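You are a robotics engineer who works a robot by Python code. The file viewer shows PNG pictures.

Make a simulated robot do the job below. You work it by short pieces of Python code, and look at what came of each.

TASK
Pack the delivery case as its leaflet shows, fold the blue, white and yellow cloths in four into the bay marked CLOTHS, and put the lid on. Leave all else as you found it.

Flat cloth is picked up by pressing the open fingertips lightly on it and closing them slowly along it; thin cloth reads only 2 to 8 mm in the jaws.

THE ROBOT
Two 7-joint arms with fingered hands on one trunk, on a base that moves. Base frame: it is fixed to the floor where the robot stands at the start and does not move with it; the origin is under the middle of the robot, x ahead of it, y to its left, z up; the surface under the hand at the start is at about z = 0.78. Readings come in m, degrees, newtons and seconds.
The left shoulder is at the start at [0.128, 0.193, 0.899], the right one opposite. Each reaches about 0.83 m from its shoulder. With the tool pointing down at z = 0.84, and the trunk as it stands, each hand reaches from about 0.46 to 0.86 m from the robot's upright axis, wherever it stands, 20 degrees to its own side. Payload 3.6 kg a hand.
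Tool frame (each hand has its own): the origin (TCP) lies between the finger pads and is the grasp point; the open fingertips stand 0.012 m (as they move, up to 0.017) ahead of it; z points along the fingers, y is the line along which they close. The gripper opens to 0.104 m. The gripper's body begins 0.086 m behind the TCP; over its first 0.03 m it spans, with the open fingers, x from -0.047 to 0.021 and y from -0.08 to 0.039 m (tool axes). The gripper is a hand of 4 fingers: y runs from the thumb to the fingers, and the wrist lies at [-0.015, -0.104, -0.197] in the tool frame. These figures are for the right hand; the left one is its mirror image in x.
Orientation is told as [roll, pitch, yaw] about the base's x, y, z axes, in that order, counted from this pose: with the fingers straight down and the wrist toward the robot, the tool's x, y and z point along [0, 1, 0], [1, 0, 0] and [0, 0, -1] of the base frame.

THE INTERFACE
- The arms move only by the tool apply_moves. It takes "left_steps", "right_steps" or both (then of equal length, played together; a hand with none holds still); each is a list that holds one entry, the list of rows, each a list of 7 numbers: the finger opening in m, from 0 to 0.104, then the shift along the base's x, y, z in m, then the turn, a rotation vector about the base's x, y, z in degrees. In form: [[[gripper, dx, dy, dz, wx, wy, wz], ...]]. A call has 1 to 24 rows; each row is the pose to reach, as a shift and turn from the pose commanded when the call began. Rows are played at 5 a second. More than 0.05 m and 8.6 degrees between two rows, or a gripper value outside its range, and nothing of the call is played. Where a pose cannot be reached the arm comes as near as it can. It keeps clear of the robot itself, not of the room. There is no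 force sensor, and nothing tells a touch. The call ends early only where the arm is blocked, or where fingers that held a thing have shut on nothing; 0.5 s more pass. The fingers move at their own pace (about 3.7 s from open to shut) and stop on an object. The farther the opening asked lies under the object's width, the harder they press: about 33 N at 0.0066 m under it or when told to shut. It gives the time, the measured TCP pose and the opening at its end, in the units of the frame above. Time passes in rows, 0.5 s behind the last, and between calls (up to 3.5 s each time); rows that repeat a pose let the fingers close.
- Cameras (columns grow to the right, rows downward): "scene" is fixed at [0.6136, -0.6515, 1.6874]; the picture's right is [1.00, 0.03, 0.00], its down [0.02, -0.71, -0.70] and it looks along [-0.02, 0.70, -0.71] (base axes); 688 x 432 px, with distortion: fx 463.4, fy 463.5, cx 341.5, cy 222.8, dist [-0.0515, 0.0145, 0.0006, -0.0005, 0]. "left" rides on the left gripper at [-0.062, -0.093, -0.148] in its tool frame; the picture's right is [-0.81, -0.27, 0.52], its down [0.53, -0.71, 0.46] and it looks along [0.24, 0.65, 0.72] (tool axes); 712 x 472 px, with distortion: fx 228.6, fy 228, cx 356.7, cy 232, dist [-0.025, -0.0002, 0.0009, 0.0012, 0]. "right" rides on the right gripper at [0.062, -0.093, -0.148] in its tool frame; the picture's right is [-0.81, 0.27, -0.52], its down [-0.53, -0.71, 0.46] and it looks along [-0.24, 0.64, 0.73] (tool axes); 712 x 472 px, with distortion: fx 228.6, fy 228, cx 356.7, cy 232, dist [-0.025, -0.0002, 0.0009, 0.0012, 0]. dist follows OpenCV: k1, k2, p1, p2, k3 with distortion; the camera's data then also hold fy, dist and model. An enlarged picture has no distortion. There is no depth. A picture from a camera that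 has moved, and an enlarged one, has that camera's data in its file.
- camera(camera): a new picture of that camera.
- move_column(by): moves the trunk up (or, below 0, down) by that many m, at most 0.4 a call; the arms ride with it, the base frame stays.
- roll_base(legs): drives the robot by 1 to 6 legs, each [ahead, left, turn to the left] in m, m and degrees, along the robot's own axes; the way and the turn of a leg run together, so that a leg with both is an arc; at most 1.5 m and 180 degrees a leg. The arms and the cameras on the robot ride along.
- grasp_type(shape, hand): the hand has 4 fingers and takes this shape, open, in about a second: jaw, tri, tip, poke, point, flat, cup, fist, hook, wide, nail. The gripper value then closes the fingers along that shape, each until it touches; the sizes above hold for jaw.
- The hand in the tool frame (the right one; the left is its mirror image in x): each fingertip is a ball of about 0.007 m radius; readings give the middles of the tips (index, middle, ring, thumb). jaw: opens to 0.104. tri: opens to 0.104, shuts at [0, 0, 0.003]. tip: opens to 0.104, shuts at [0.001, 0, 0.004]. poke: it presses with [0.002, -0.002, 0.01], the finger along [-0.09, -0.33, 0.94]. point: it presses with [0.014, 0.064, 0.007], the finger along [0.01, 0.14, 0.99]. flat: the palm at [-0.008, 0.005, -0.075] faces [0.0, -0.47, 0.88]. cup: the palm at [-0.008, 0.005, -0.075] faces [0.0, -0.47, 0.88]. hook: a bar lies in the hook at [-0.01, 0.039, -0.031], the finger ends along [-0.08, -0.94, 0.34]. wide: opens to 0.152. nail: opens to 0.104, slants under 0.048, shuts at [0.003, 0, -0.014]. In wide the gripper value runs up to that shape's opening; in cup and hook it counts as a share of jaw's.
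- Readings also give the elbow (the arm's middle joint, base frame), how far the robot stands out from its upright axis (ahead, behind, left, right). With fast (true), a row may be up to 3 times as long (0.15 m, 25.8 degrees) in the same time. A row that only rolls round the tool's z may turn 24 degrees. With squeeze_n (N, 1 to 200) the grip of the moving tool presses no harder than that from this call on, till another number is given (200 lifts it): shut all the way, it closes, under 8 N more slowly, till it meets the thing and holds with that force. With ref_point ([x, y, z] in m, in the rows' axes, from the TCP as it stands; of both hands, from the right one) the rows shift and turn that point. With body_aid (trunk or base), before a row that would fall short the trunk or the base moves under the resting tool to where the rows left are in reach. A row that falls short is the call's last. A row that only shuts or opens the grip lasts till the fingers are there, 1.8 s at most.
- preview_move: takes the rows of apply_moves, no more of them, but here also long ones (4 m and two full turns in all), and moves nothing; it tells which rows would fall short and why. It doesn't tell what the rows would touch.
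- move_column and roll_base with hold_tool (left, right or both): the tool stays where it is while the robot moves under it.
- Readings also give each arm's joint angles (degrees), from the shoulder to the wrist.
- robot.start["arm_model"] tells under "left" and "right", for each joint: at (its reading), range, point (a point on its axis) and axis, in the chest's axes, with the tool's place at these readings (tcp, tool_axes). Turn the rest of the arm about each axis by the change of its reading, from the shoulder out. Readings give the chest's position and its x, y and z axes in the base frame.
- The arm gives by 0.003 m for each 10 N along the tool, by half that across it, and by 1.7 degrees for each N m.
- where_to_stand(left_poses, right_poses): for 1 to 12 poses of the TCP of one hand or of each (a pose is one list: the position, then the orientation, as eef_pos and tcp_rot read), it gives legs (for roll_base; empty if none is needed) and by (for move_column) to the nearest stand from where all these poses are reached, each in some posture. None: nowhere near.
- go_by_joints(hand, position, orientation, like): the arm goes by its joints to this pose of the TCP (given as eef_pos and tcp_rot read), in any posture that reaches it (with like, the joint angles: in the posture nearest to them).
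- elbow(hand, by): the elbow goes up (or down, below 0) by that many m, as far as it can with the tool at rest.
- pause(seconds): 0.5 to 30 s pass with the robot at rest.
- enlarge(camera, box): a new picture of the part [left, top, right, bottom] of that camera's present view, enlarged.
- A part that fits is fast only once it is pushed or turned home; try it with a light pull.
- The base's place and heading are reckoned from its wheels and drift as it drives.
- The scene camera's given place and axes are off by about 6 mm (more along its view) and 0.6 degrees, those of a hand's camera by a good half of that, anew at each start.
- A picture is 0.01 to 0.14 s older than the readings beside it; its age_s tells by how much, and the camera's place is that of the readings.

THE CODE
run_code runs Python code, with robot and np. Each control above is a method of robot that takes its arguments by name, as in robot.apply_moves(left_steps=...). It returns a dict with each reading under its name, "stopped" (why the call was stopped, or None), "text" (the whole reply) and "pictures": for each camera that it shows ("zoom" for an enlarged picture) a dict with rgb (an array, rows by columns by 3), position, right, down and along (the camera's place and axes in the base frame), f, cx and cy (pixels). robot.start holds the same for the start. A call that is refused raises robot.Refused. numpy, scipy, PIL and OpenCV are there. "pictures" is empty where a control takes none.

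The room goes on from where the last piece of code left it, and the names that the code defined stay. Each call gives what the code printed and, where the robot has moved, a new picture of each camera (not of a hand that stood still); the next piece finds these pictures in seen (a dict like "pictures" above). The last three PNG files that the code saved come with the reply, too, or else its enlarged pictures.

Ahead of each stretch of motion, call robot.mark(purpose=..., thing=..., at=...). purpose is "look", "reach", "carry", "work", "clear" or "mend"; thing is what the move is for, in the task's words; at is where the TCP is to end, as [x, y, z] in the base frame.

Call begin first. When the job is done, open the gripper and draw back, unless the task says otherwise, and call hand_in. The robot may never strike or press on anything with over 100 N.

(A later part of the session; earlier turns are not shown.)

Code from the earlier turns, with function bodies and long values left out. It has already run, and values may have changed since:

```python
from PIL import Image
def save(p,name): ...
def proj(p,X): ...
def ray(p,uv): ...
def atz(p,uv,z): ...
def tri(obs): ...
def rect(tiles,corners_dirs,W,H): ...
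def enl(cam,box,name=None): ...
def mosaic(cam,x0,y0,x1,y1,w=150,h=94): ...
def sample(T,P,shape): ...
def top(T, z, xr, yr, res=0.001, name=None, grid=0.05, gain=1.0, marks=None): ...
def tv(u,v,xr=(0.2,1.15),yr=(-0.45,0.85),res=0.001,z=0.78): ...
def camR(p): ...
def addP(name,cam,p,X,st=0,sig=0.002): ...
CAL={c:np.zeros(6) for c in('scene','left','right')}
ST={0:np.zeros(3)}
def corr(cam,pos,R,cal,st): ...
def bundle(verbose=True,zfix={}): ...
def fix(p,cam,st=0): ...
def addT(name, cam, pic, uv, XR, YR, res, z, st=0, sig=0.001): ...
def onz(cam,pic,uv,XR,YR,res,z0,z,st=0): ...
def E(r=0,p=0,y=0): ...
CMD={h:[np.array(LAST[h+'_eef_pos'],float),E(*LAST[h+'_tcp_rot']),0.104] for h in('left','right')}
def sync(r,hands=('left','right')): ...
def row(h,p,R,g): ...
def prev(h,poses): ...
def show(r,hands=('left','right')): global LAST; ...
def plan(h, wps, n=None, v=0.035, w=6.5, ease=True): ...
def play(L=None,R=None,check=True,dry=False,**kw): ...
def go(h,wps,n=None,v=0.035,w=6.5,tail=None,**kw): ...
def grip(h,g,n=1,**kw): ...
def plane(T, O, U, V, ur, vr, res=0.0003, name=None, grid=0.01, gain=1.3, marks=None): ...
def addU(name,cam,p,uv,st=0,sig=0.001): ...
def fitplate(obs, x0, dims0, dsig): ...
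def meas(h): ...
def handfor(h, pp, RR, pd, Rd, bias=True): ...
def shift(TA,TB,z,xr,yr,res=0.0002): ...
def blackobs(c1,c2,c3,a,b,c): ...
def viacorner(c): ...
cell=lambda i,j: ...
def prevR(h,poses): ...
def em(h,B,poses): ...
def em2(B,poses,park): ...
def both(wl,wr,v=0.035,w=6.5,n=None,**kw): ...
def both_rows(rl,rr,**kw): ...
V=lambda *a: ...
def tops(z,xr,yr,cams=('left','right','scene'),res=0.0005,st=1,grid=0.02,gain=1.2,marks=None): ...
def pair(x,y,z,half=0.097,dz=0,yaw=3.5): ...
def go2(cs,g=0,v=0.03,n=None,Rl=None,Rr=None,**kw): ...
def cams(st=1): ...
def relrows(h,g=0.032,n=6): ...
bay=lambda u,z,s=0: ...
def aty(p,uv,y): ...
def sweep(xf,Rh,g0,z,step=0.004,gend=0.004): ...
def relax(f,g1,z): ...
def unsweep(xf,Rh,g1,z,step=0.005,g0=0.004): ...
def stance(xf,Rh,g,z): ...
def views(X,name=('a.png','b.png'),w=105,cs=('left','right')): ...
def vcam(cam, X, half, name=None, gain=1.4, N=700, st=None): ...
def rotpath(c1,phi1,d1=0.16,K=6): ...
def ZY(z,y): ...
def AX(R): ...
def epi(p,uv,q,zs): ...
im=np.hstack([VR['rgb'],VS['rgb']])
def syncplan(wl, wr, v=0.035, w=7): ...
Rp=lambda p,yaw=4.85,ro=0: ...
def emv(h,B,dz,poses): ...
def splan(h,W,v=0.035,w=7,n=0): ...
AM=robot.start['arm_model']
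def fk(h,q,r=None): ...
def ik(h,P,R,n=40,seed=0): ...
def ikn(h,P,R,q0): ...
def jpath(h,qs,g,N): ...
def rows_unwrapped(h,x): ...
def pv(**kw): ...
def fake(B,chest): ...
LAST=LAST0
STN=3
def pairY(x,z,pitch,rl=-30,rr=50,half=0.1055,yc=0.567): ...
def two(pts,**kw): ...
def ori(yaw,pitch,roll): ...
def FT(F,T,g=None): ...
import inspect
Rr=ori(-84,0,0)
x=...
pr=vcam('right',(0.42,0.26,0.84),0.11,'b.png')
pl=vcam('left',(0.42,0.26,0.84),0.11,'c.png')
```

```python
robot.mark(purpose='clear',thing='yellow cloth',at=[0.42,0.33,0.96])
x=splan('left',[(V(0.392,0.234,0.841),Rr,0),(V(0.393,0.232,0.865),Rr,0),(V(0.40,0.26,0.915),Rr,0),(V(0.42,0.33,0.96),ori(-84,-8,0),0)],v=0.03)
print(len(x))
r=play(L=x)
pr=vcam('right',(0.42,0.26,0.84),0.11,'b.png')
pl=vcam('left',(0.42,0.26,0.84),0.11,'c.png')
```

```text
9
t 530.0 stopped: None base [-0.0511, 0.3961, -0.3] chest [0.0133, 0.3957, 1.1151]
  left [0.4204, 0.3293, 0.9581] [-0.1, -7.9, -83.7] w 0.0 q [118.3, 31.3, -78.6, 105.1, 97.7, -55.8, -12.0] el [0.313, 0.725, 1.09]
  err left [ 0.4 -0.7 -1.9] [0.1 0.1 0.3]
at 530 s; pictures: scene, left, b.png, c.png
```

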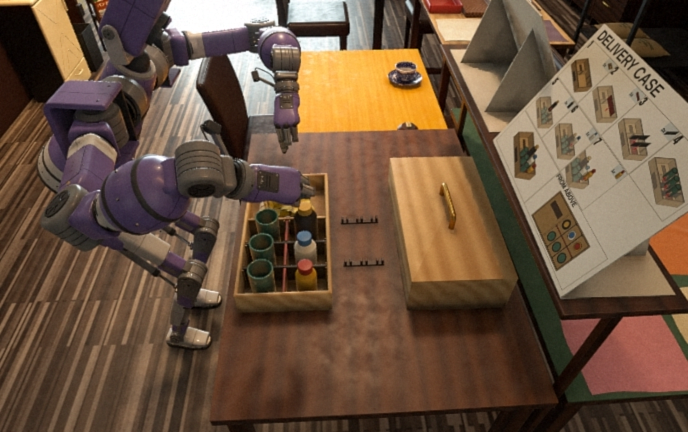

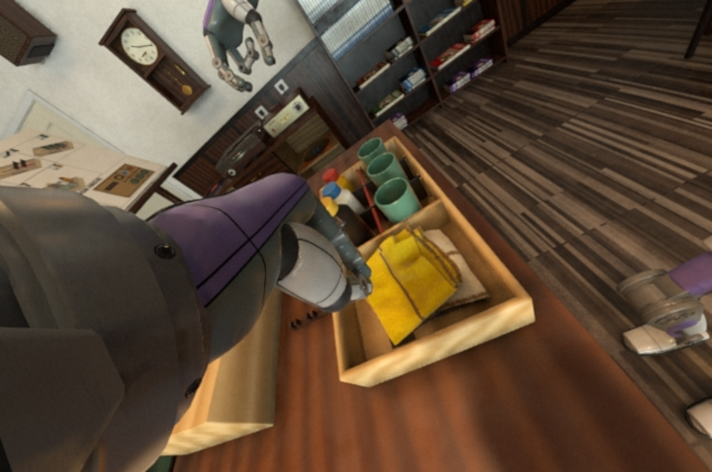

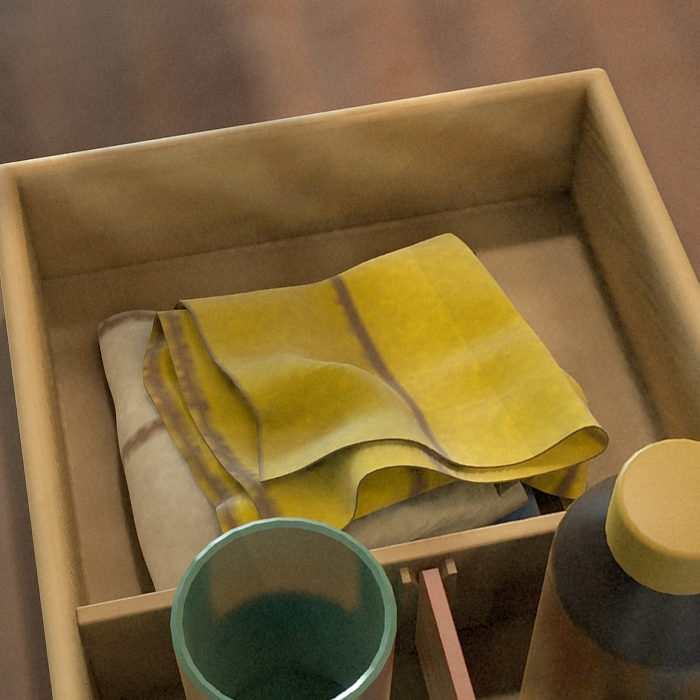

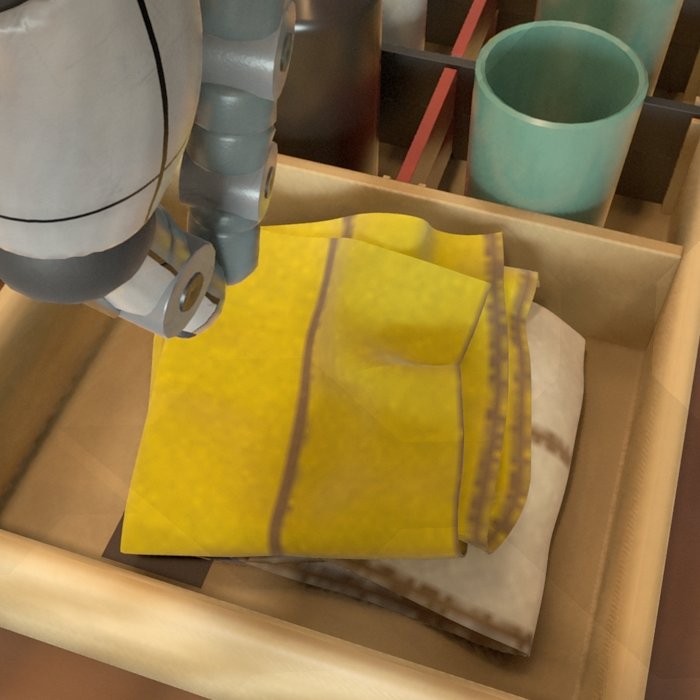

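```python
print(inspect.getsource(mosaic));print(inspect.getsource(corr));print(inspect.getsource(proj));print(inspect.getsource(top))
M=mosaic('scene',490,20,688,300,w=115,h=72)
im=Image.fromarray(M['rgb']);print(im.size);im.resize((int(im.size[0]*1100/im.size[1]),1100)).save('a.png')
pr=vcam('right',(0.83,0.18,0.85),0.26,'b.png')
ps=vcam('scene',(0.83,0.18,0.85),0.26,'c.png',N=1000)
print(ST,CAL)
```

```text
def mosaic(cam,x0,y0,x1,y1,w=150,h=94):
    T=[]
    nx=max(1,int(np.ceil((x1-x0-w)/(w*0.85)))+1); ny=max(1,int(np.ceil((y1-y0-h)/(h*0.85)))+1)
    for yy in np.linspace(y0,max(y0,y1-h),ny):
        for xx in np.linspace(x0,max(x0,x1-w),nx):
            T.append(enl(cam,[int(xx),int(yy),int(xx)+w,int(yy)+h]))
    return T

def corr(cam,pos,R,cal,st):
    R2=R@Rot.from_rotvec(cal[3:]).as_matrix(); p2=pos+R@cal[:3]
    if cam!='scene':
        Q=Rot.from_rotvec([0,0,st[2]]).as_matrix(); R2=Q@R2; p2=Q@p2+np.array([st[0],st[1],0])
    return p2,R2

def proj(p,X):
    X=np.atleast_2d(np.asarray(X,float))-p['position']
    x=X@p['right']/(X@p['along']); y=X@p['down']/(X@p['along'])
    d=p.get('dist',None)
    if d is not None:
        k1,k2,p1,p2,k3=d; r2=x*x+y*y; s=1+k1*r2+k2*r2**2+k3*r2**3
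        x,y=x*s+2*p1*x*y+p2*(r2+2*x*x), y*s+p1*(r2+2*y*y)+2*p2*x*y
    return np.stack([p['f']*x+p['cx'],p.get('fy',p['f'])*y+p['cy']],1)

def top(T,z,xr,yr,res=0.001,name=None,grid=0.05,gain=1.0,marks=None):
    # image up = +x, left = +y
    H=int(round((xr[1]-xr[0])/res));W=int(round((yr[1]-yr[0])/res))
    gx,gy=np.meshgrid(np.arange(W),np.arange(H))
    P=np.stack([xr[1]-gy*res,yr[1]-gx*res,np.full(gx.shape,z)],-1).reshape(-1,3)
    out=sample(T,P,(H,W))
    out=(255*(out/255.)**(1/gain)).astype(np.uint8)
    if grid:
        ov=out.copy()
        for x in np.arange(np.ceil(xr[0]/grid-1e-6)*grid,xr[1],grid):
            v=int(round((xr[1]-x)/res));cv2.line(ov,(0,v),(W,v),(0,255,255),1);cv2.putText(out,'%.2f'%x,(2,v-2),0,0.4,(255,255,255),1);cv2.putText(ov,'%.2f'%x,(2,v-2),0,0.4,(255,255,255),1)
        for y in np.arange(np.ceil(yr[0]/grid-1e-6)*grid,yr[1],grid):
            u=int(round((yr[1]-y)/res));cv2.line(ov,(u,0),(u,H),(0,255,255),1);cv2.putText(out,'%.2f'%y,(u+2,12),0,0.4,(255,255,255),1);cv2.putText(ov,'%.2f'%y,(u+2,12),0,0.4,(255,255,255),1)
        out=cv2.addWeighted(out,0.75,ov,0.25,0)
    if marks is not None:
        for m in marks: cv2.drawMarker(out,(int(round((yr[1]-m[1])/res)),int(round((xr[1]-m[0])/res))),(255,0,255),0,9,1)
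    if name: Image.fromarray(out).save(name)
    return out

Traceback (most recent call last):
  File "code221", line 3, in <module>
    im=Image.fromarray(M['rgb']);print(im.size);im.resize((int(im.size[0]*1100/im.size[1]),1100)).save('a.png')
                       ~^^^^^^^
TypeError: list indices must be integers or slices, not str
at 530 s; pictures: 2461_zoom.png, 2462_zoom.png, 2463_zoom.png
```

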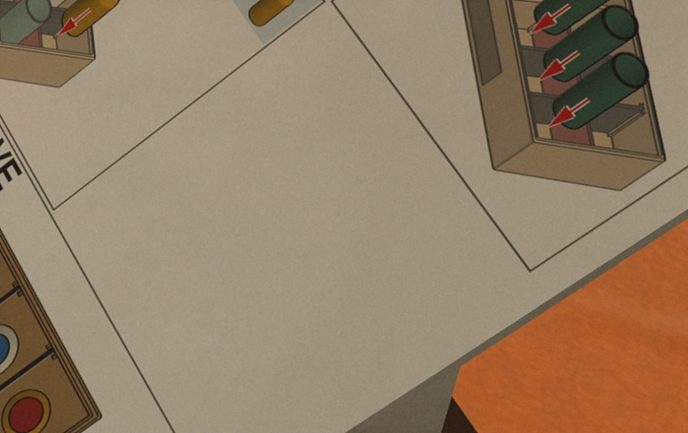

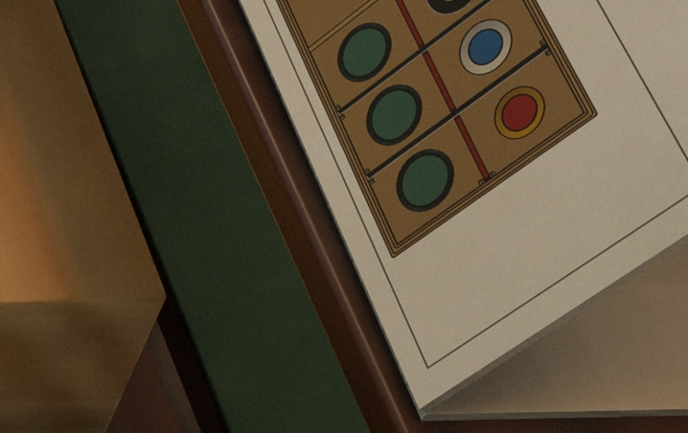

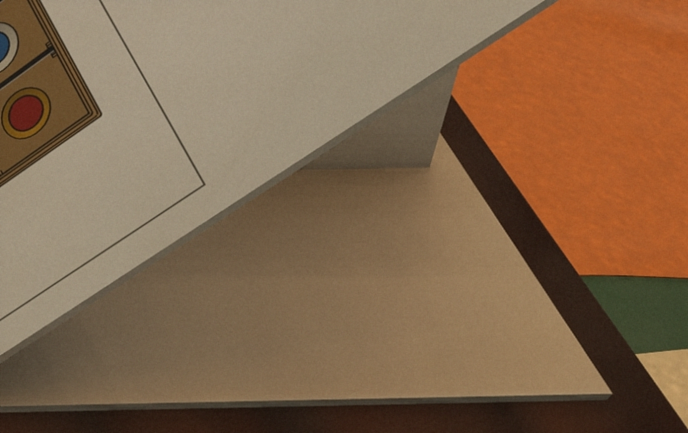

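```python
pr=vcam('right',(0.83,0.18,0.85),0.26,'b.png',N=1000)
ps=vcam('scene',(0.83,0.18,0.85),0.26,'c.png',N=1000)
pl=vcam('left',(0.80,0.30,0.83),0.2,'a.png',N=1000)
print(ST,CAL)
```

```text
{0: array([0., 0., 0.]), 1: array([0., 0., 0.]), 2: array([0., 0., 0.]), 3: array([0., 0., 0.])} {'scene': array([-4.36139126e-03,  2.38893437e-03, -8.55963804e-03, -2.40832666e-05,
       -3.27731821e-03, -1.13886277e-03]), 'left': array([-0.00160898,  0.00038327,  0.00111611,  0.00136496,  0.00461677,
        0.00318668]), 'right': array([ 5.92947196e-05,  1.47464371e-03, -3.68197682e-04, -2.12865061e-03,
        1.68772096e-03, -4.02272075e-03])}
at 530 s; pictures: b.png, c.png, a.png
```

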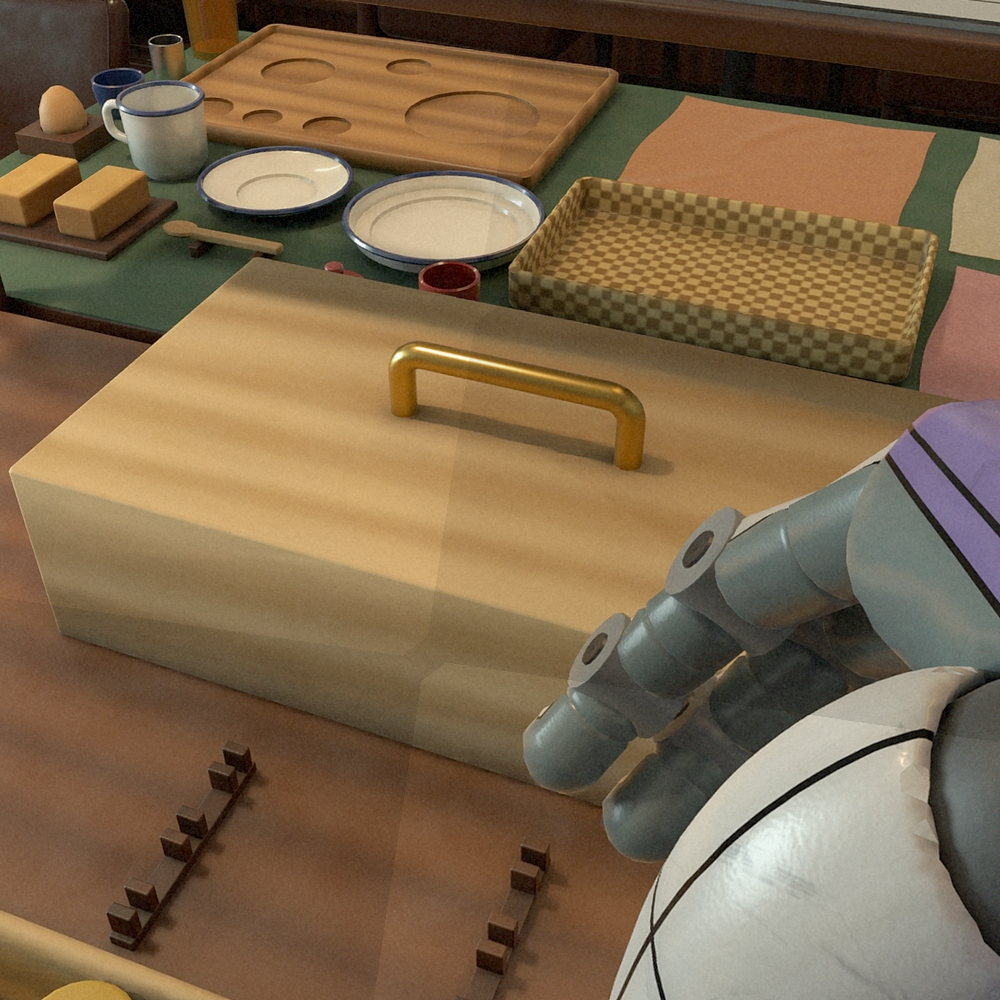

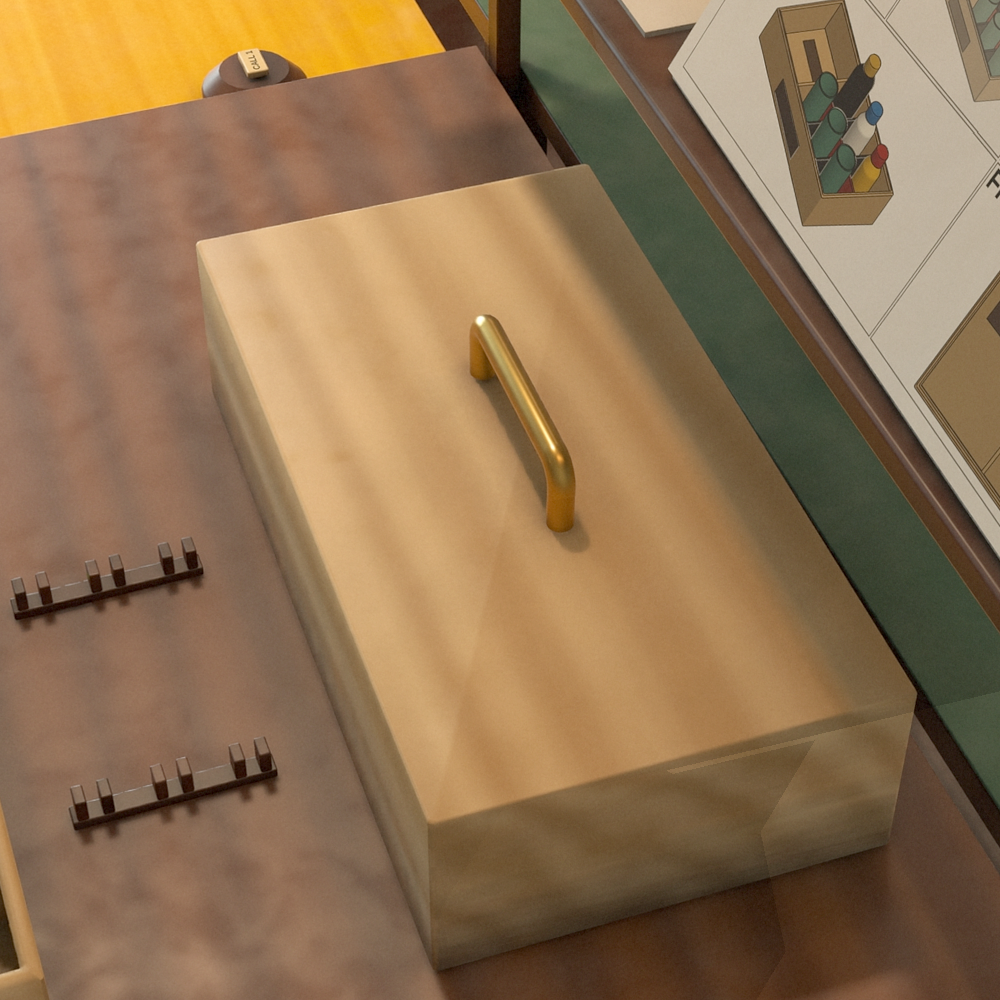

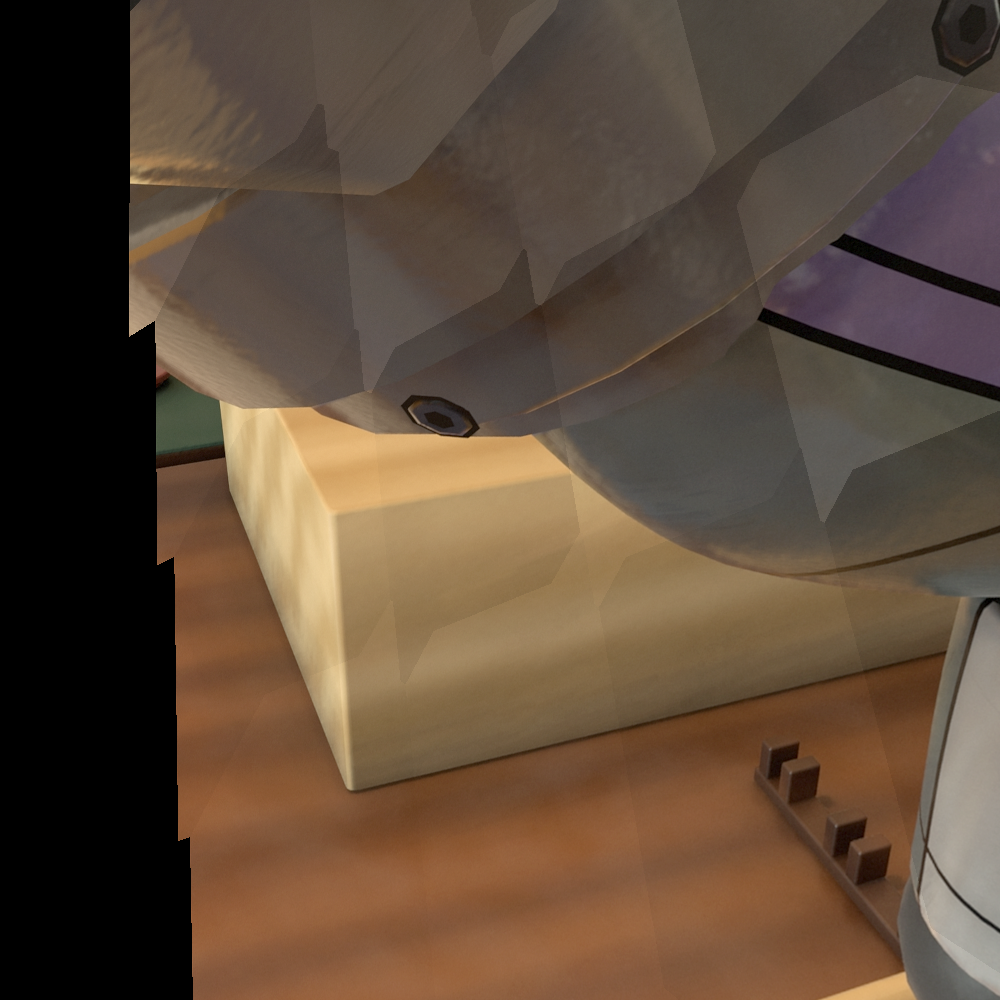

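```python
print('NL top',tri([(pr,(9,471)),(ps,(196,243)),(pl,(334,513))]))
print('NL top hands',tri([(pr,(9,471)),(pl,(334,513))]))
print('NL bot',tri([(pr,(61,633)),(pl,(352,791))]))
print('FL top',tri([(pr,(257,258)),(ps,(587,164))]))
print('footL',tri([(pr,(404,410)),(ps,(483,372))]))
print('footR',tri([(pr,(628,463)),(ps,(561,523))]))
for z in(0.888,0.89):
  C=np.array([atz(ps,uv,z)[0] for uv in[(196,243),(587,164),(917,692),(429,823)]]);print(C.round(4),C.mean(0),[round(np.linalg.norm(C[i]-C[i-1]),4) for i in range(4)])
print(atz(ps,(437,970),0.778),atz(ps,(889,845),0.778))
p1=vcam('right',(0.838,0.18,0.91),0.08,'b.png',N=800)
p2=vcam('scene',(0.838,0.18,0.91),0.08,'c.png',N=800)
```

```text
NL top (array([0.7058, 0.3821, 0.8894]), [0.0016, 0.002, 0.0017])
NL top hands (array([0.7029, 0.3812, 0.8905]), [0.0006, 0.0006])
NL bot (array([0.7037, 0.3814, 0.78  ]), [0.0004, 0.0004])
FL top (array([0.9406, 0.3997, 0.888 ]), [0.001, 0.001])
footL (array([0.8363, 0.2384, 0.8862]), [0.0008, 0.0008])
footR (array([0.8445, 0.1176, 0.8863]), [0.0019, 0.0019])
[[ 0.7079  0.3852  0.888 ]
 [ 0.941   0.4013  0.888 ]
 [ 0.9728 -0.0289  0.888 ]
 [ 0.7391 -0.0454  0.888 ]] [0.84018909 0.17804284 0.888     ] [np.float64(0.4317), np.float64(0.2336), np.float64(0.4314), np.float64(0.2343)]
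[[ 0.7077  0.3826  0.89  ]
 [ 0.9401  0.3986  0.89  ]
 [ 0.9719 -0.0305  0.89  ]
 [ 0.7388 -0.0469  0.89  ]] [0.8396151  0.17595943 0.89      ] [np.float64(0.4307), np.float64(0.233), np.float64(0.4303), np.float64(0.2337)]
[[ 0.74034427 -0.04628309  0.778     ]] [[ 0.97164821 -0.03182343  0.778     ]]
at 530 s; pictures: b.png, c.png
```

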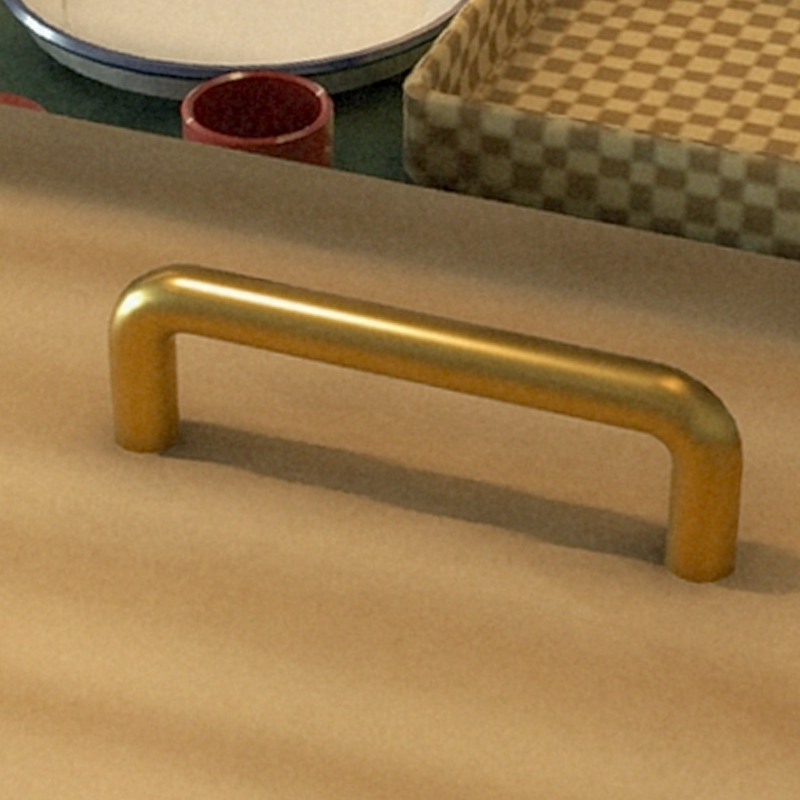

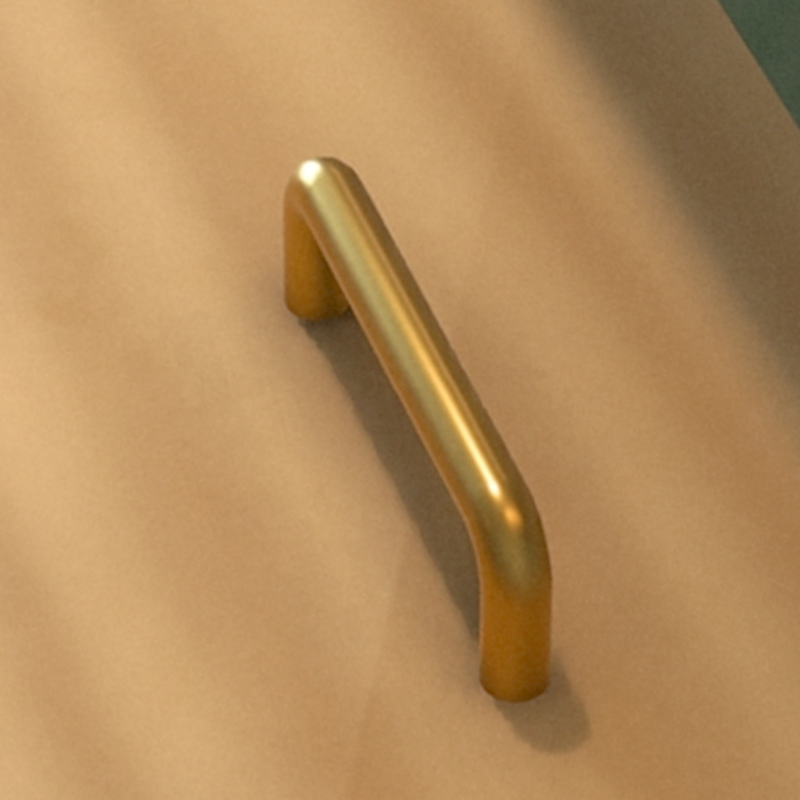

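```python
def onplane(p,uv,P0,n):
    d=ray(p,uv)[0];return p['position']+d*((P0-p['position'])@n)/(d@n)
nL=V(np.cos(np.radians(4.2)),np.sin(np.radians(4.2)),0)
fl=atz(p1,(146,440),0.889)[0];fr=atz(p1,(701,566),0.889)[0];print(fl,fr,(fl+fr)/2,np.degrees(np.arctan2(fr[0]-fl[0],fl[1]-fr[1])))
fl2=atz(p2,(316,300),0.889)[0];fr2=atz(p2,(515,680),0.889)[0];print(fl2,fr2,(fl2+fr2)/2,np.degrees(np.arctan2(fr2[0]-fl2[0],fl2[1]-fr2[1])))
print([onplane(p1,uv,(fl+fr)/2,nL).round(4) for uv in[(420,314),(420,348),(420,383)]])
Ps=[[0.838,0.177,0.915,0,0,4.3],[0.82,0.177,1.09,0,0,4.3],[0.4375,0.148,1.09,0,0,4.85],[0.4375,0.148,0.95,0,0,4.85]]
print(robot.where_to_stand(right_poses=Ps)['text'])
print(robot.where_to_stand(right_poses=Ps[:2])['text'])
print(robot.where_to_stand(right_poses=Ps[2:])['text'])
print(robot.where_to_stand(left_poses=Ps)['text'])
print(AM['right'])
```

```text
[0.83023434 0.23461626 0.889     ] [0.83807947 0.11467594 0.889     ] [0.83415691 0.1746461  0.889     ] 3.7423098968449016
[0.8354462  0.23724432 0.889     ] [0.84437471 0.11758982 0.889     ] [0.83991046 0.17741707 0.889     ] 4.267447165598619
[array([0.8342, 0.1739, 0.9342]), array([0.8342, 0.1738, 0.9263]), array([0.8342, 0.1738, 0.918 ])]
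legs: [[0.225, -0.375, 0.0], [0.0, 0.0, 30.0]]
by: 0.1
legs: [[0.225, -0.075, 0.0], [0.0, 0.0, 15.0]]
by: 0.0
legs: []
by: 0.0
legs: [[0.225, -0.075, 0.0], [0.0, 0.0, -30.0]]
by: 0.1
{'at': [159.65, 52.19, -65.26, 99.86, -93.71, 107.16, -134.08], 'range': [[-66.0, 170.0], [-23.0, 147.0], [-147.0, 147.0], [2.0, 144.0], [-164.0, 164.0], [-115.0, 115.0], [-172.0, 172.0]], 'point': [[0.02, -0.1246, 0.0], [0.02, -0.1926, 0.0], [0.04, -0.2666, 0.0538], [0.0824, -0.4229, 0.2032], [0.0715, -0.3798, 0.289], [0.0368, -0.2458, 0.4276], [0.0909, -0.2458, 0.4182]], 'axis': [[0.0, -1.0, 0.0], [0.9376, 0.0, -0.3478], [0.2132, -0.79, 0.5748], [-0.9665, -0.2565, 0.0059], [-0.1772, 0.6839, 0.7077], [-0.1227, 0.6982, -0.7053], [0.9853, 0.0006, -0.1708]], 'slides': [False, False, False, False, False, False, False], 'tcp': [0.2479, -0.2306, 0.3553], 'tool_axes': [[0.0, 1.0, 0.0035], [0.7294, -0.0024, 0.6841], [0.6841, 0.0025, -0.7294]]}
at 530 s; pictures: scene
```

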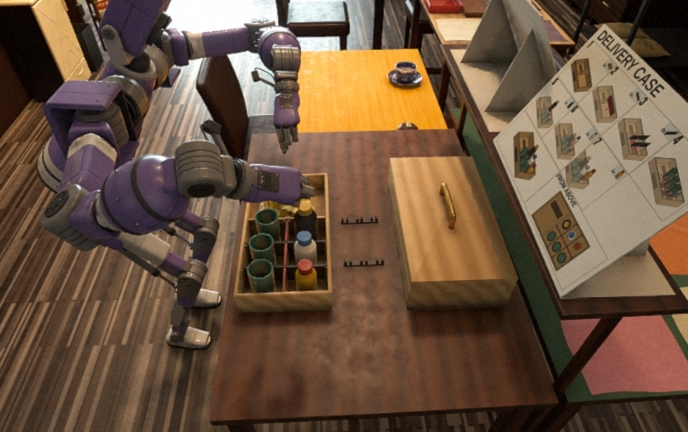

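```python
REAL=LAST
print(robot.start['chest position'],robot.start['chest axes'],robot.start['robot x, y, heading'])
def fk2(B,z):
    zs=[0.92,1.04,1.115,1.17];c0=robot.start['chest position'];a0=np.degrees(np.arcsin(robot.start['chest axes'][2][0]))
    zs[0]=c0[2]
    a=np.radians(np.interp(z,zs,[a0,36.5,32.4,28.6]));dx=np.interp(z,zs,[c0[0],0.0795,0.0645,0.054])
    return {'chest axes':[[np.cos(a),0,-np.sin(a)],[0,1,0],[np.sin(a),0,np.cos(a)]],'chest position':[B[0]+dx,B[1],z]}
for B,z in [((0.04,0.396),1.115),((0.08,0.396),1.115),((0.04,0.396),1.04),((0.0,0.396),1.04)]:
  LAST=fk2(B,z)
  for pit in (0,-15):
    print('B',B,'z',z,'pitch',pit)
    for P in Ps:
        s=ik('right',V(*P[:3]),ori(4.5,pit,0),n=14)
        print('   ',P[:3],[(list(q.astype(int)),m,list(e)) for q,m,e in s if q[0]>20][:3] if False else [(q.astype(int).tolist(),m,e.tolist()) for q,m,e in s][:3])
LAST=REAL
```

```text
[0.1139, -0.0, 0.9131] [[0.7289, 0.0, -0.6846], [0.0, 1.0, 0.0], [0.6846, 0.0, 0.7289]] [0.0012, -0.0019, 0.2]
B (0.04, 0.396) z 1.115 pitch 0
    [0.838, 0.177, 0.915] []
    [0.82, 0.177, 1.09] []
    [0.4375, 0.148, 1.09] [([35, 111, 31, 133, -79, 72, -131], 11, [0.14, -0.08, 1.23]), ([37, 112, 29, 133, 102, -71, 49], 11, [0.14, -0.08, 1.24]), ([16, 105, 54, 133, 98, -82, 51], 11, [0.17, -0.09, 1.2])]
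    [0.4375, 0.148, 0.95] []
B (0.04, 0.396) z 1.115 pitch -15
    [0.838, 0.177, 0.915] [([103, 23, -45, 50, 42, -53, 12], 46, [0.41, 0.1, 1.03]), ([105, -13, 50, 50, 155, 59, 145], 9, [0.42, 0.25, 1.03]), ([113, 28, -73, 50, -121, 44, -158], 14, [0.41, 0.08, 1.07])]
    [0.82, 0.177, 1.09] [([120, 21, -41, 49, 43, -71, 9], 44, [0.42, 0.11, 1.11]), ([120, -10, 40, 49, 153, 76, 154], 11, [0.43, 0.24, 1.11]), ([130, 28, -70, 49, -115, 62, -163], 9, [0.41, 0.08, 1.15])]
    [0.4375, 0.148, 1.09] []
    [0.4375, 0.148, 0.95] []
B (0.08, 0.396) z 1.115 pitch 0
    [0.838, 0.177, 0.915] [([112, 24, -60, 46, 57, -65, 13], 44, [0.45, 0.1, 1.07]), ([108, -10, 44, 46, 149, 74, 154], 13, [0.47, 0.24, 1.05]), ([120, 27, -82, 46, -106, 58, -163], 9, [0.45, 0.09, 1.1])]
    [0.82, 0.177, 1.09] [([131, 20, -58, 38, 60, -81, 8], 34, [0.46, 0.12, 1.17]), ([128, -8, 46, 37, 141, 86, 158], 14, [0.47, 0.23, 1.16]), ([136, 22, -74, 37, -106, 76, -170], 2, [0.45, 0.11, 1.18])]
    [0.4375, 0.148, 1.09] [([52, 110, 19, 139, -75, 74, -130], 5, [0.15, -0.09, 1.22]), ([53, 111, 18, 139, 106, -74, 50], 5, [0.15, -0.09, 1.23])]
    [0.4375, 0.148, 0.95] []
B (0.08, 0.396) z 1.115 pitch -15
    [0.838, 0.177, 0.915] [([101, 33, -54, 68, 44, -56, 25], 56, [0.42, 0.05, 1.02]), ([97, -19, 46, 68, 159, 68, 142], 4, [0.44, 0.28, 1.0]), ([111, 37, -74, 68, -128, 49, -147], 25, [0.42, 0.04, 1.06])]
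    [0.82, 0.177, 1.09] [([114, 27, -38, 67, 42, -79, 16], 36, [0.45, 0.08, 1.08]), ([113, -14, 36, 67, 156, 87, 151], 8, [0.47, 0.26, 1.08]), ([132, 37, -78, 67, -112, 63, -152], 20, [0.42, 0.04, 1.16])]
    [0.4375, 0.148, 1.09] []
    [0.4375, 0.148, 0.95] []
B (0.04, 0.396) z 1.04 pitch 0
    [0.838, 0.177, 0.915] []
    [0.82, 0.177, 1.09] []
    [0.4375, 0.148, 1.09] [([42, 116, 39, 124, -67, 80, -136], 20, [0.14, -0.07, 1.18]), ([41, 116, 40, 124, 113, -80, 44], 20, [0.15, -0.07, 1.18])]
    [0.4375, 0.148, 0.95] [([48, 107, 13, 143, -90, 67, -125], 1, [0.14, -0.09, 1.13]), ([48, 108, 13, 143, 90, -67, 55], 1, [0.14, -0.09, 1.13]), ([0, 95, 66, 143, 87, -82, 55], 1, [0.18, -0.1, 1.07])]
B (0.04, 0.396) z 1.04 pitch -15
    [0.838, 0.177, 0.915] [([113, 25, -44, 56, 43, -63, 14], 48, [0.42, 0.09, 0.98]), ([111, -12, 40, 56, 158, 71, 150], 6, [0.44, 0.25, 0.97]), ([124, 31, -73, 56, -120, 53, -157], 15, [0.42, 0.06, 1.02])]
    [0.82, 0.177, 1.09] [([140, 23, -61, 41, 62, -70, 11], 30, [0.42, 0.11, 1.11]), ([135, -8, 43, 41, 148, 79, 157], 15, [0.44, 0.23, 1.09]), ([144, 24, -73, 41, -109, 67, -168], 4, [0.42, 0.1, 1.12])]
    [0.4375, 0.148, 1.09] [([61, 112, 24, 135, -78, 70, -131], 9, [0.11, -0.08, 1.15]), ([59, 110, 26, 135, 102, -72, 50], 9, [0.11, -0.08, 1.15]), ([10, 100, 82, 135, 96, -88, 52], 9, [0.18, -0.1, 1.1])]
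    [0.4375, 0.148, 0.95] []
B (0.0, 0.396) z 1.04 pitch 0
    [0.838, 0.177, 0.915] []
    [0.82, 0.177, 1.09] []
    [0.4375, 0.148, 1.09] [([28, 117, 49, 118, -72, 79, -137], 26, [0.14, -0.06, 1.19]), ([30, 118, 46, 118, 109, -78, 42], 26, [0.14, -0.06, 1.19])]
    [0.4375, 0.148, 0.95] [([-1, 101, 62, 136, 84, -77, 54], 8, [0.16, -0.1, 1.09]), ([111, 76, -44, 136, -100, 92, -128], 8, [0.19, -0.09, 1.02]), ([30, 110, 26, 136, 88, -64, 55], 8, [0.13, -0.08, 1.14])]
B (0.0, 0.396) z 1.04 pitch -15
    [0.838, 0.177, 0.915] [([120, 13, -34, 28, 38, -55, -1], 26, [0.4, 0.15, 1.02]), ([123, -5, 53, 28, 146, 55, 154], 18, [0.41, 0.21, 1.03]), ([133, 19, -96, 29, -90, 41, -172], 0, [0.4, 0.13, 1.06])]
    [0.82, 0.177, 1.09] []
    [0.4375, 0.148, 1.09] [([48, 114, 29, 130, -82, 66, -131], 14, [0.09, -0.08, 1.17]), ([45, 112, 33, 130, 97, -68, 49], 14, [0.1, -0.08, 1.16]), ([20, 105, 64, 130, -87, 79, -129], 14, [0.14, -0.09, 1.13])]
    [0.4375, 0.148, 0.95] []
at 530 s; pictures: none, as the robot has not moved
```

```python
S=fix(robot.camera(camera='scene')['pictures']['scene'],'scene',STN)
print('toes',atz(S,(221,297),0.03),atz(S,(210,341),0.03))
print('table edge',[atz(S,uv,0.778)[0].round(3) for uv in[(249,137),(232,250),(211,420)]])
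z=enl('scene',(20,60,340,360),'a.png')
z=robot.camera(camera='left')['pictures']['left'];save(z,'b.png')
print(aty(S,(200,270),0.396-0.13),aty(S,(217,228),0.396+0.13),aty(S,(132,85),0.396))
```

```text
toes [[0.04088002 0.49546216 0.03      ]] [[0.04230802 0.27981523 0.03      ]]
table edge [array([0.249, 0.629, 0.778]), array([0.294, 0.125, 0.778]), array([ 0.339, -0.316,  0.778])]
[[0.113 0.266 0.509]] [[0.096 0.526 0.435]] [[0.032 0.396 1.1  ]]
at 530 s; pictures: a.png, b.png
```

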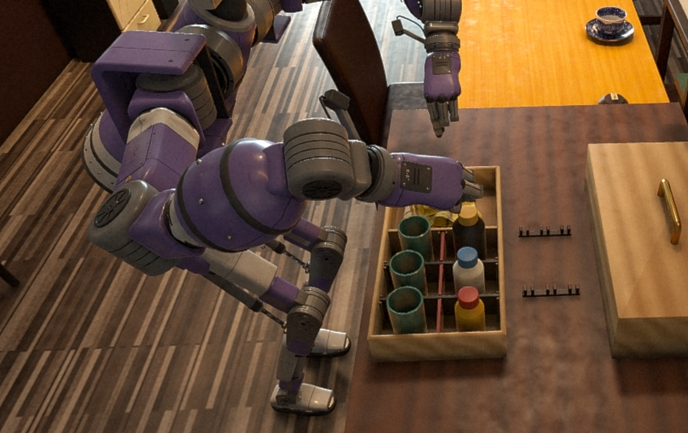

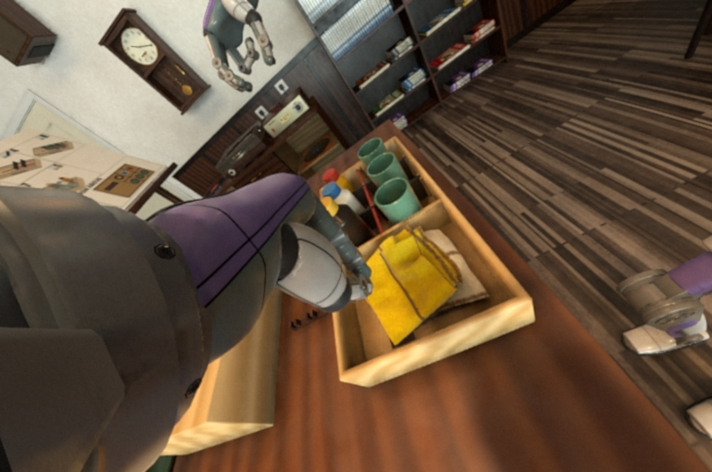

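```python
q=np.array(REAL['right_joint angles'])
def chain(B,z,pts,q):
    global LAST
    LAST=fk2(B,z)
    for P,R in pts:
        q,e=ikn('right',V(*P),R,q);print('  ',B,P,q.round().astype(int).tolist(),round(e,3),fk('right',q)[2][3].round(2))
    LAST=REAL;return q
Rl=ori(4.3,0,0)
q=chain((-0.051,0.396),1.115,[((0.58,0.09,1.06),ori(2,0,17)),((0.68,0.175,1.0),Rl)],q)
q=chain((0.085,0.396),1.115,[((0.816,0.175,1.0),Rl),((0.836,0.175,0.918),Rl),((0.82,0.175,1.09),Rl),((0.7,0.17,1.09),Rl),((0.62,0.15,1.09),Rl)],q)
for bx in(-0.05,-0.09,-0.13):
    chain((bx,0.396),1.115,[((0.62-0.085+bx,0.15,1.09),Rl),((0.4375,0.148,1.09),Rl),((0.4375,0.148,1.0),Rl),((0.4375,0.148,0.95),Rl)],q)
for P,R in [((0.40,0.52,0.88),ori(-84,-8,0)),((0.38,0.53,0.87),ori(-70,-15,0)),((0.40,0.52,0.86),ori(-75,-25,0))]:
    ql,e=ikn('left',V(*P),R,np.array(REAL['left_joint angles']));M=AX(R).T
    print(ql.round(),round(e,3),fk('left',ql)[2][3].round(2),'cam',(V(*P)+M@V(-0.062,-0.093,-0.148)).round(3),(M@V(0.24,0.65,0.72)).round(2))
```

```text
(-0.051, 0.396) (0.58, 0.09, 1.06) [125, 57, -67, 77, 88, -75, 23] 0.0 [ 0.22 -0.04  1.13]
   (-0.051, 0.396) (0.68, 0.175, 1.0) [127, 32, -78, 56, 72, -69, 21] 0.0 [0.31 0.06 1.13]
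   (0.085, 0.396) (0.816, 0.175, 1.0) [127, 32, -78, 56, 72, -69, 21] 0.0 [0.45 0.06 1.13]
   (0.085, 0.396) (0.836, 0.175, 0.918) [119, 29, -79, 50, 71, -60, 19] 0.0 [0.45 0.08 1.09]
   (0.085, 0.396) (0.82, 0.175, 1.09) [136, 24, -76, 41, 76, -76, 12] 0.0 [0.45 0.1  1.18]
   (0.085, 0.396) (0.7, 0.17, 1.09) [135, 48, -75, 88, 76, -85, 35] 0.0 [ 0.39 -0.01  1.16]
   (0.085, 0.396) (0.62, 0.15, 1.09) [136, 61, -73, 107, 80, -89, 41] 0.0 [ 0.34 -0.06  1.16]
   (-0.05, 0.396) (0.48500000000000004, 0.15, 1.09) [136, 61, -73, 107, 80, -89, 41] 0.0 [ 0.2  -0.06  1.16]
   (-0.05, 0.396) (0.4375, 0.148, 1.09) [138, 67, -71, 117, 84, -91, 46] 0.0 [ 0.17 -0.07  1.15]
   (-0.05, 0.396) (0.4375, 0.148, 1.0) [128, 73, -77, 126, 74, -80, 50] 0.0 [ 0.15 -0.09  1.12]
   (-0.05, 0.396) (0.4375, 0.148, 0.95) [122, 74, -81, 128, 67, -73, 52] 0.0 [ 0.14 -0.09  1.11]
   (-0.09, 0.396) (0.44500000000000006, 0.15, 1.09) [136, 61, -73, 107, 80, -89, 41] 0.0 [ 0.16 -0.06  1.16]
   (-0.09, 0.396) (0.4375, 0.148, 1.09) [136, 62, -72, 109, 81, -89, 42] 0.0 [ 0.16 -0.06  1.15]
   (-0.09, 0.396) (0.4375, 0.148, 1.0) [127, 67, -77, 117, 73, -78, 46] 0.0 [ 0.14 -0.07  1.12]
   (-0.09, 0.396) (0.4375, 0.148, 0.95) [121, 69, -80, 119, 67, -72, 49] 0.0 [ 0.13 -0.08  1.11]
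   (-0.13, 0.396) (0.405, 0.15, 1.09) [136, 61, -73, 107, 80, -89, 41] 0.0 [ 0.12 -0.06  1.16]
   (-0.13, 0.396) (0.4375, 0.148, 1.09) [136, 57, -74, 100, 79, -87, 38] 0.0 [ 0.14 -0.04  1.16]
   (-0.13, 0.396) (0.4375, 0.148, 1.0) [126, 62, -78, 108, 72, -77, 42] 0.0 [ 0.12 -0.06  1.12]
   (-0.13, 0.396) (0.4375, 0.148, 0.95) [121, 63, -80, 110, 67, -71, 45] 0.0 [ 0.12 -0.06  1.11]
[105.  63. -77. 114. 111. -55. -43.] 0.0 [0.19 0.85 1.06] cam [0.327 0.626 1.014] [ 0.32 -0.71 -0.62]
[103.  74. -82. 125. 105. -36. -34.] 0.0 [0.14 0.88 1.07] cam [0.278 0.629 0.989] [ 0.5  -0.68 -0.53]
[ 87.  71. -69. 115. 125. -36. -60.] 0.0 [0.14 0.87 1.04] cam [0.302 0.646 0.955] [ 0.46 -0.8  -0.38]
at 530 s; pictures: none, as the robot has not moved
```

```python
robot.mark(purpose='reach',thing='lid',at=[0.815,0.175,1.0])
r=robot.grasp_type(shape='jaw',hand='right');show(r);CMD['right'][2]=0.104
WL=[(V(0.42,0.44,0.945),ori(-78,-9,0),0.03),(V(0.42,0.52,0.885),ori(-72,-10,0),0.03)]
WR=[(V(0.57,0.08,1.065),ori(2,0,18),0.05),(V(0.68,0.175,1.0),Rl,0.05)]
L_=splan('left',WL,v=0.035);R_=splan('right',WR,v=0.035)
n=max(len(L_),len(R_));L_=splan('left',WL,v=0.035,n=n);R_=splan('right',WR,v=0.035,n=n);print(n)
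r=play(L=L_,R=R_)
r=robot.roll_base(legs=[[0.135,0,0]]);show(r);sync(r);ST[4]=np.zeros(3);STN=4
print(r['text'])
```

```text
t 530.9 stopped: None base [-0.0511, 0.3961, -0.3] chest [0.0133, 0.3957, 1.1151]
  left [0.42, 0.3294, 0.9581] [0.0, -7.8, -83.7] w 0.0 q [118.4, 31.3, -78.6, 105.1, 97.6, -55.8, -11.9] el [0.313, 0.725, 1.091]
  right [0.4702, 0.0, 1.0993] [35.2, 0.0, 0.1] w 0.103 q [119.7, 79.0, -58.2, 81.3, 112.5, -77.5, 16.7] el [0.112, -0.099, 1.116]
12
t 533.8 stopped: None base [-0.0511, 0.3962, -0.3] chest [0.0131, 0.3958, 1.1157]
  left [0.4198, 0.5202, 0.8831] [-0.2, -10.0, -71.9] w 0.0293 q [104.1, 64.8, -76.7, 115.5, 103.4, -47.7, -30.2] el [0.185, 0.8581, 1.062]
  right [0.6799, 0.1755, 0.999] [0.2, 0.1, 4.5] w 0.0499 q [124.6, 30.7, -73.9, 55.5, 69.8, -70.3, 19.7] el [0.31, 0.066, 1.124]
  err left [-0.2  0.2 -1.9] [-0.1  0.2  0.1]
  err right [-0.1  0.5 -1. ] [0.2 0.1 0.2]
t 535.4 stopped: None base [0.0856, 0.3933, -0.3] chest [0.1506, 0.3944, 1.1157]
  left [0.5573, 0.5183, 0.8831] [-0.2, -9.9, -72.0] w 0.0293 q [104.2, 64.7, -76.7, 115.5, 103.3, -47.7, -30.1] el [0.323, 0.856, 1.062]
  right [0.8172, 0.1737, 0.9989] [0.3, 0.0, 4.5] w 0.0499 q [124.6, 30.8, -73.8, 55.7, 69.7, -70.3, 19.8] el [0.447, 0.064, 1.124]
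clock: 535.4
left_eef_pos: [0.5573, 0.5183, 0.8831]
left_tcp_rot: [-0.2, -9.9, -72.0]
left_width: 0.0293
left_shape: tip
left_fingertips: [[-0.0012, 0.023, 0.0051], [0.009, -0.0038, -0.0469], [0.0249, -0.0069, -0.0558], [0.0006, -0.0228, 0.0035]]
left_joint angles: [104.2, 64.7, -76.7, 115.5, 103.3, -47.7, -30.1]
left_elbow: [0.323, 0.856, 1.062]
right_eef_pos: [0.8172, 0.1737, 0.9989]
right_tcp_rot: [0.3, 0.0, 4.5]
right_width: 0.0499
right_shape: jaw
right_fingertips: [[0.0061, 0.0322, 0.0044], [-0.0112, 0.0323, 0.0042], [-0.0265, 0.0324, -0.0001], [0.0, -0.033, 0.0032]]
right_joint angles: [124.6, 30.8, -73.8, 55.7, 69.7, -70.3, 19.8]
right_elbow: [0.447, 0.064, 1.124]
trunk travel left (down, up): [-0.337, 0.199]
robot x, y, heading: [0.0856, 0.3933, -0.3]
stands out: [0.8, 0.28, 0.53, 0.4]
chest position: [0.1506, 0.3944, 1.1157]
chest axes: [[0.8444, -0.0046, -0.5356], [0.0055, 1.0, 0.0], [0.5356, -0.0029, 0.8445]]
at 535 s; pictures: scene, right, left
```

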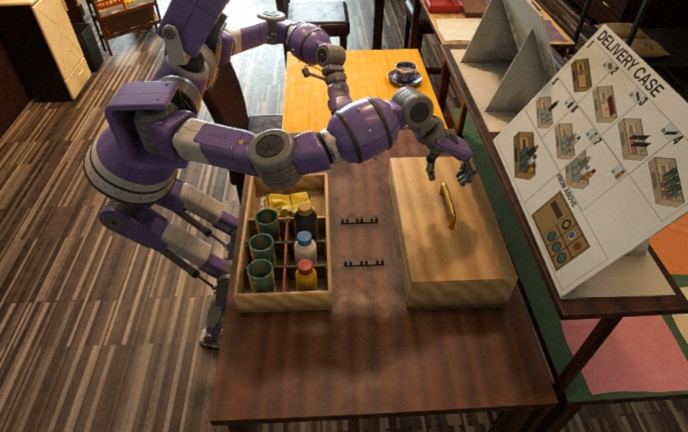

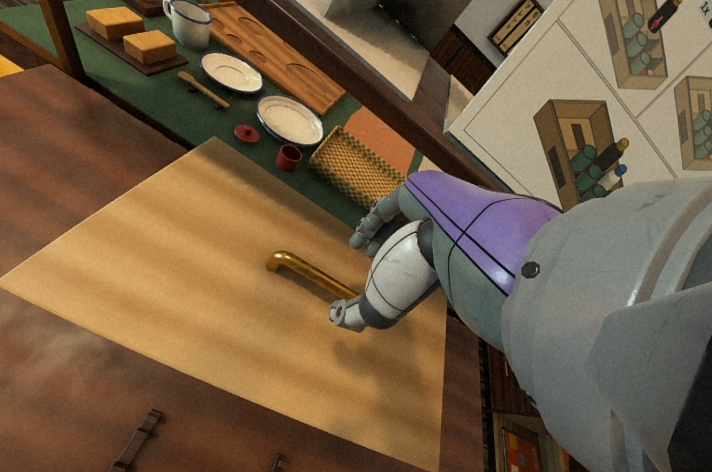

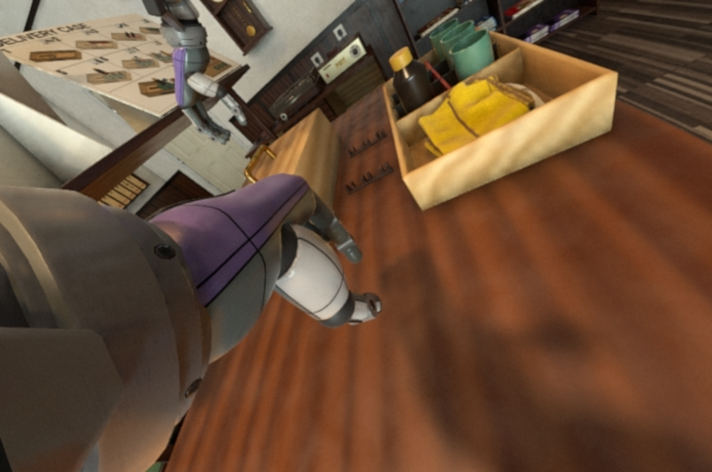

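```python
o=tops(0.889,(0.68,1.0),(-0.07,0.42),cams=('right',),res=0.0004,st=STN)
p1=vcam('right',(0.836,0.19,0.91),0.08,'b.png',N=800)
p2=vcam('left',(0.836,0.18,0.93),0.10,'c.png',N=800)
```

```text
at 535 s; pictures: t_right.png, b.png, c.png
```

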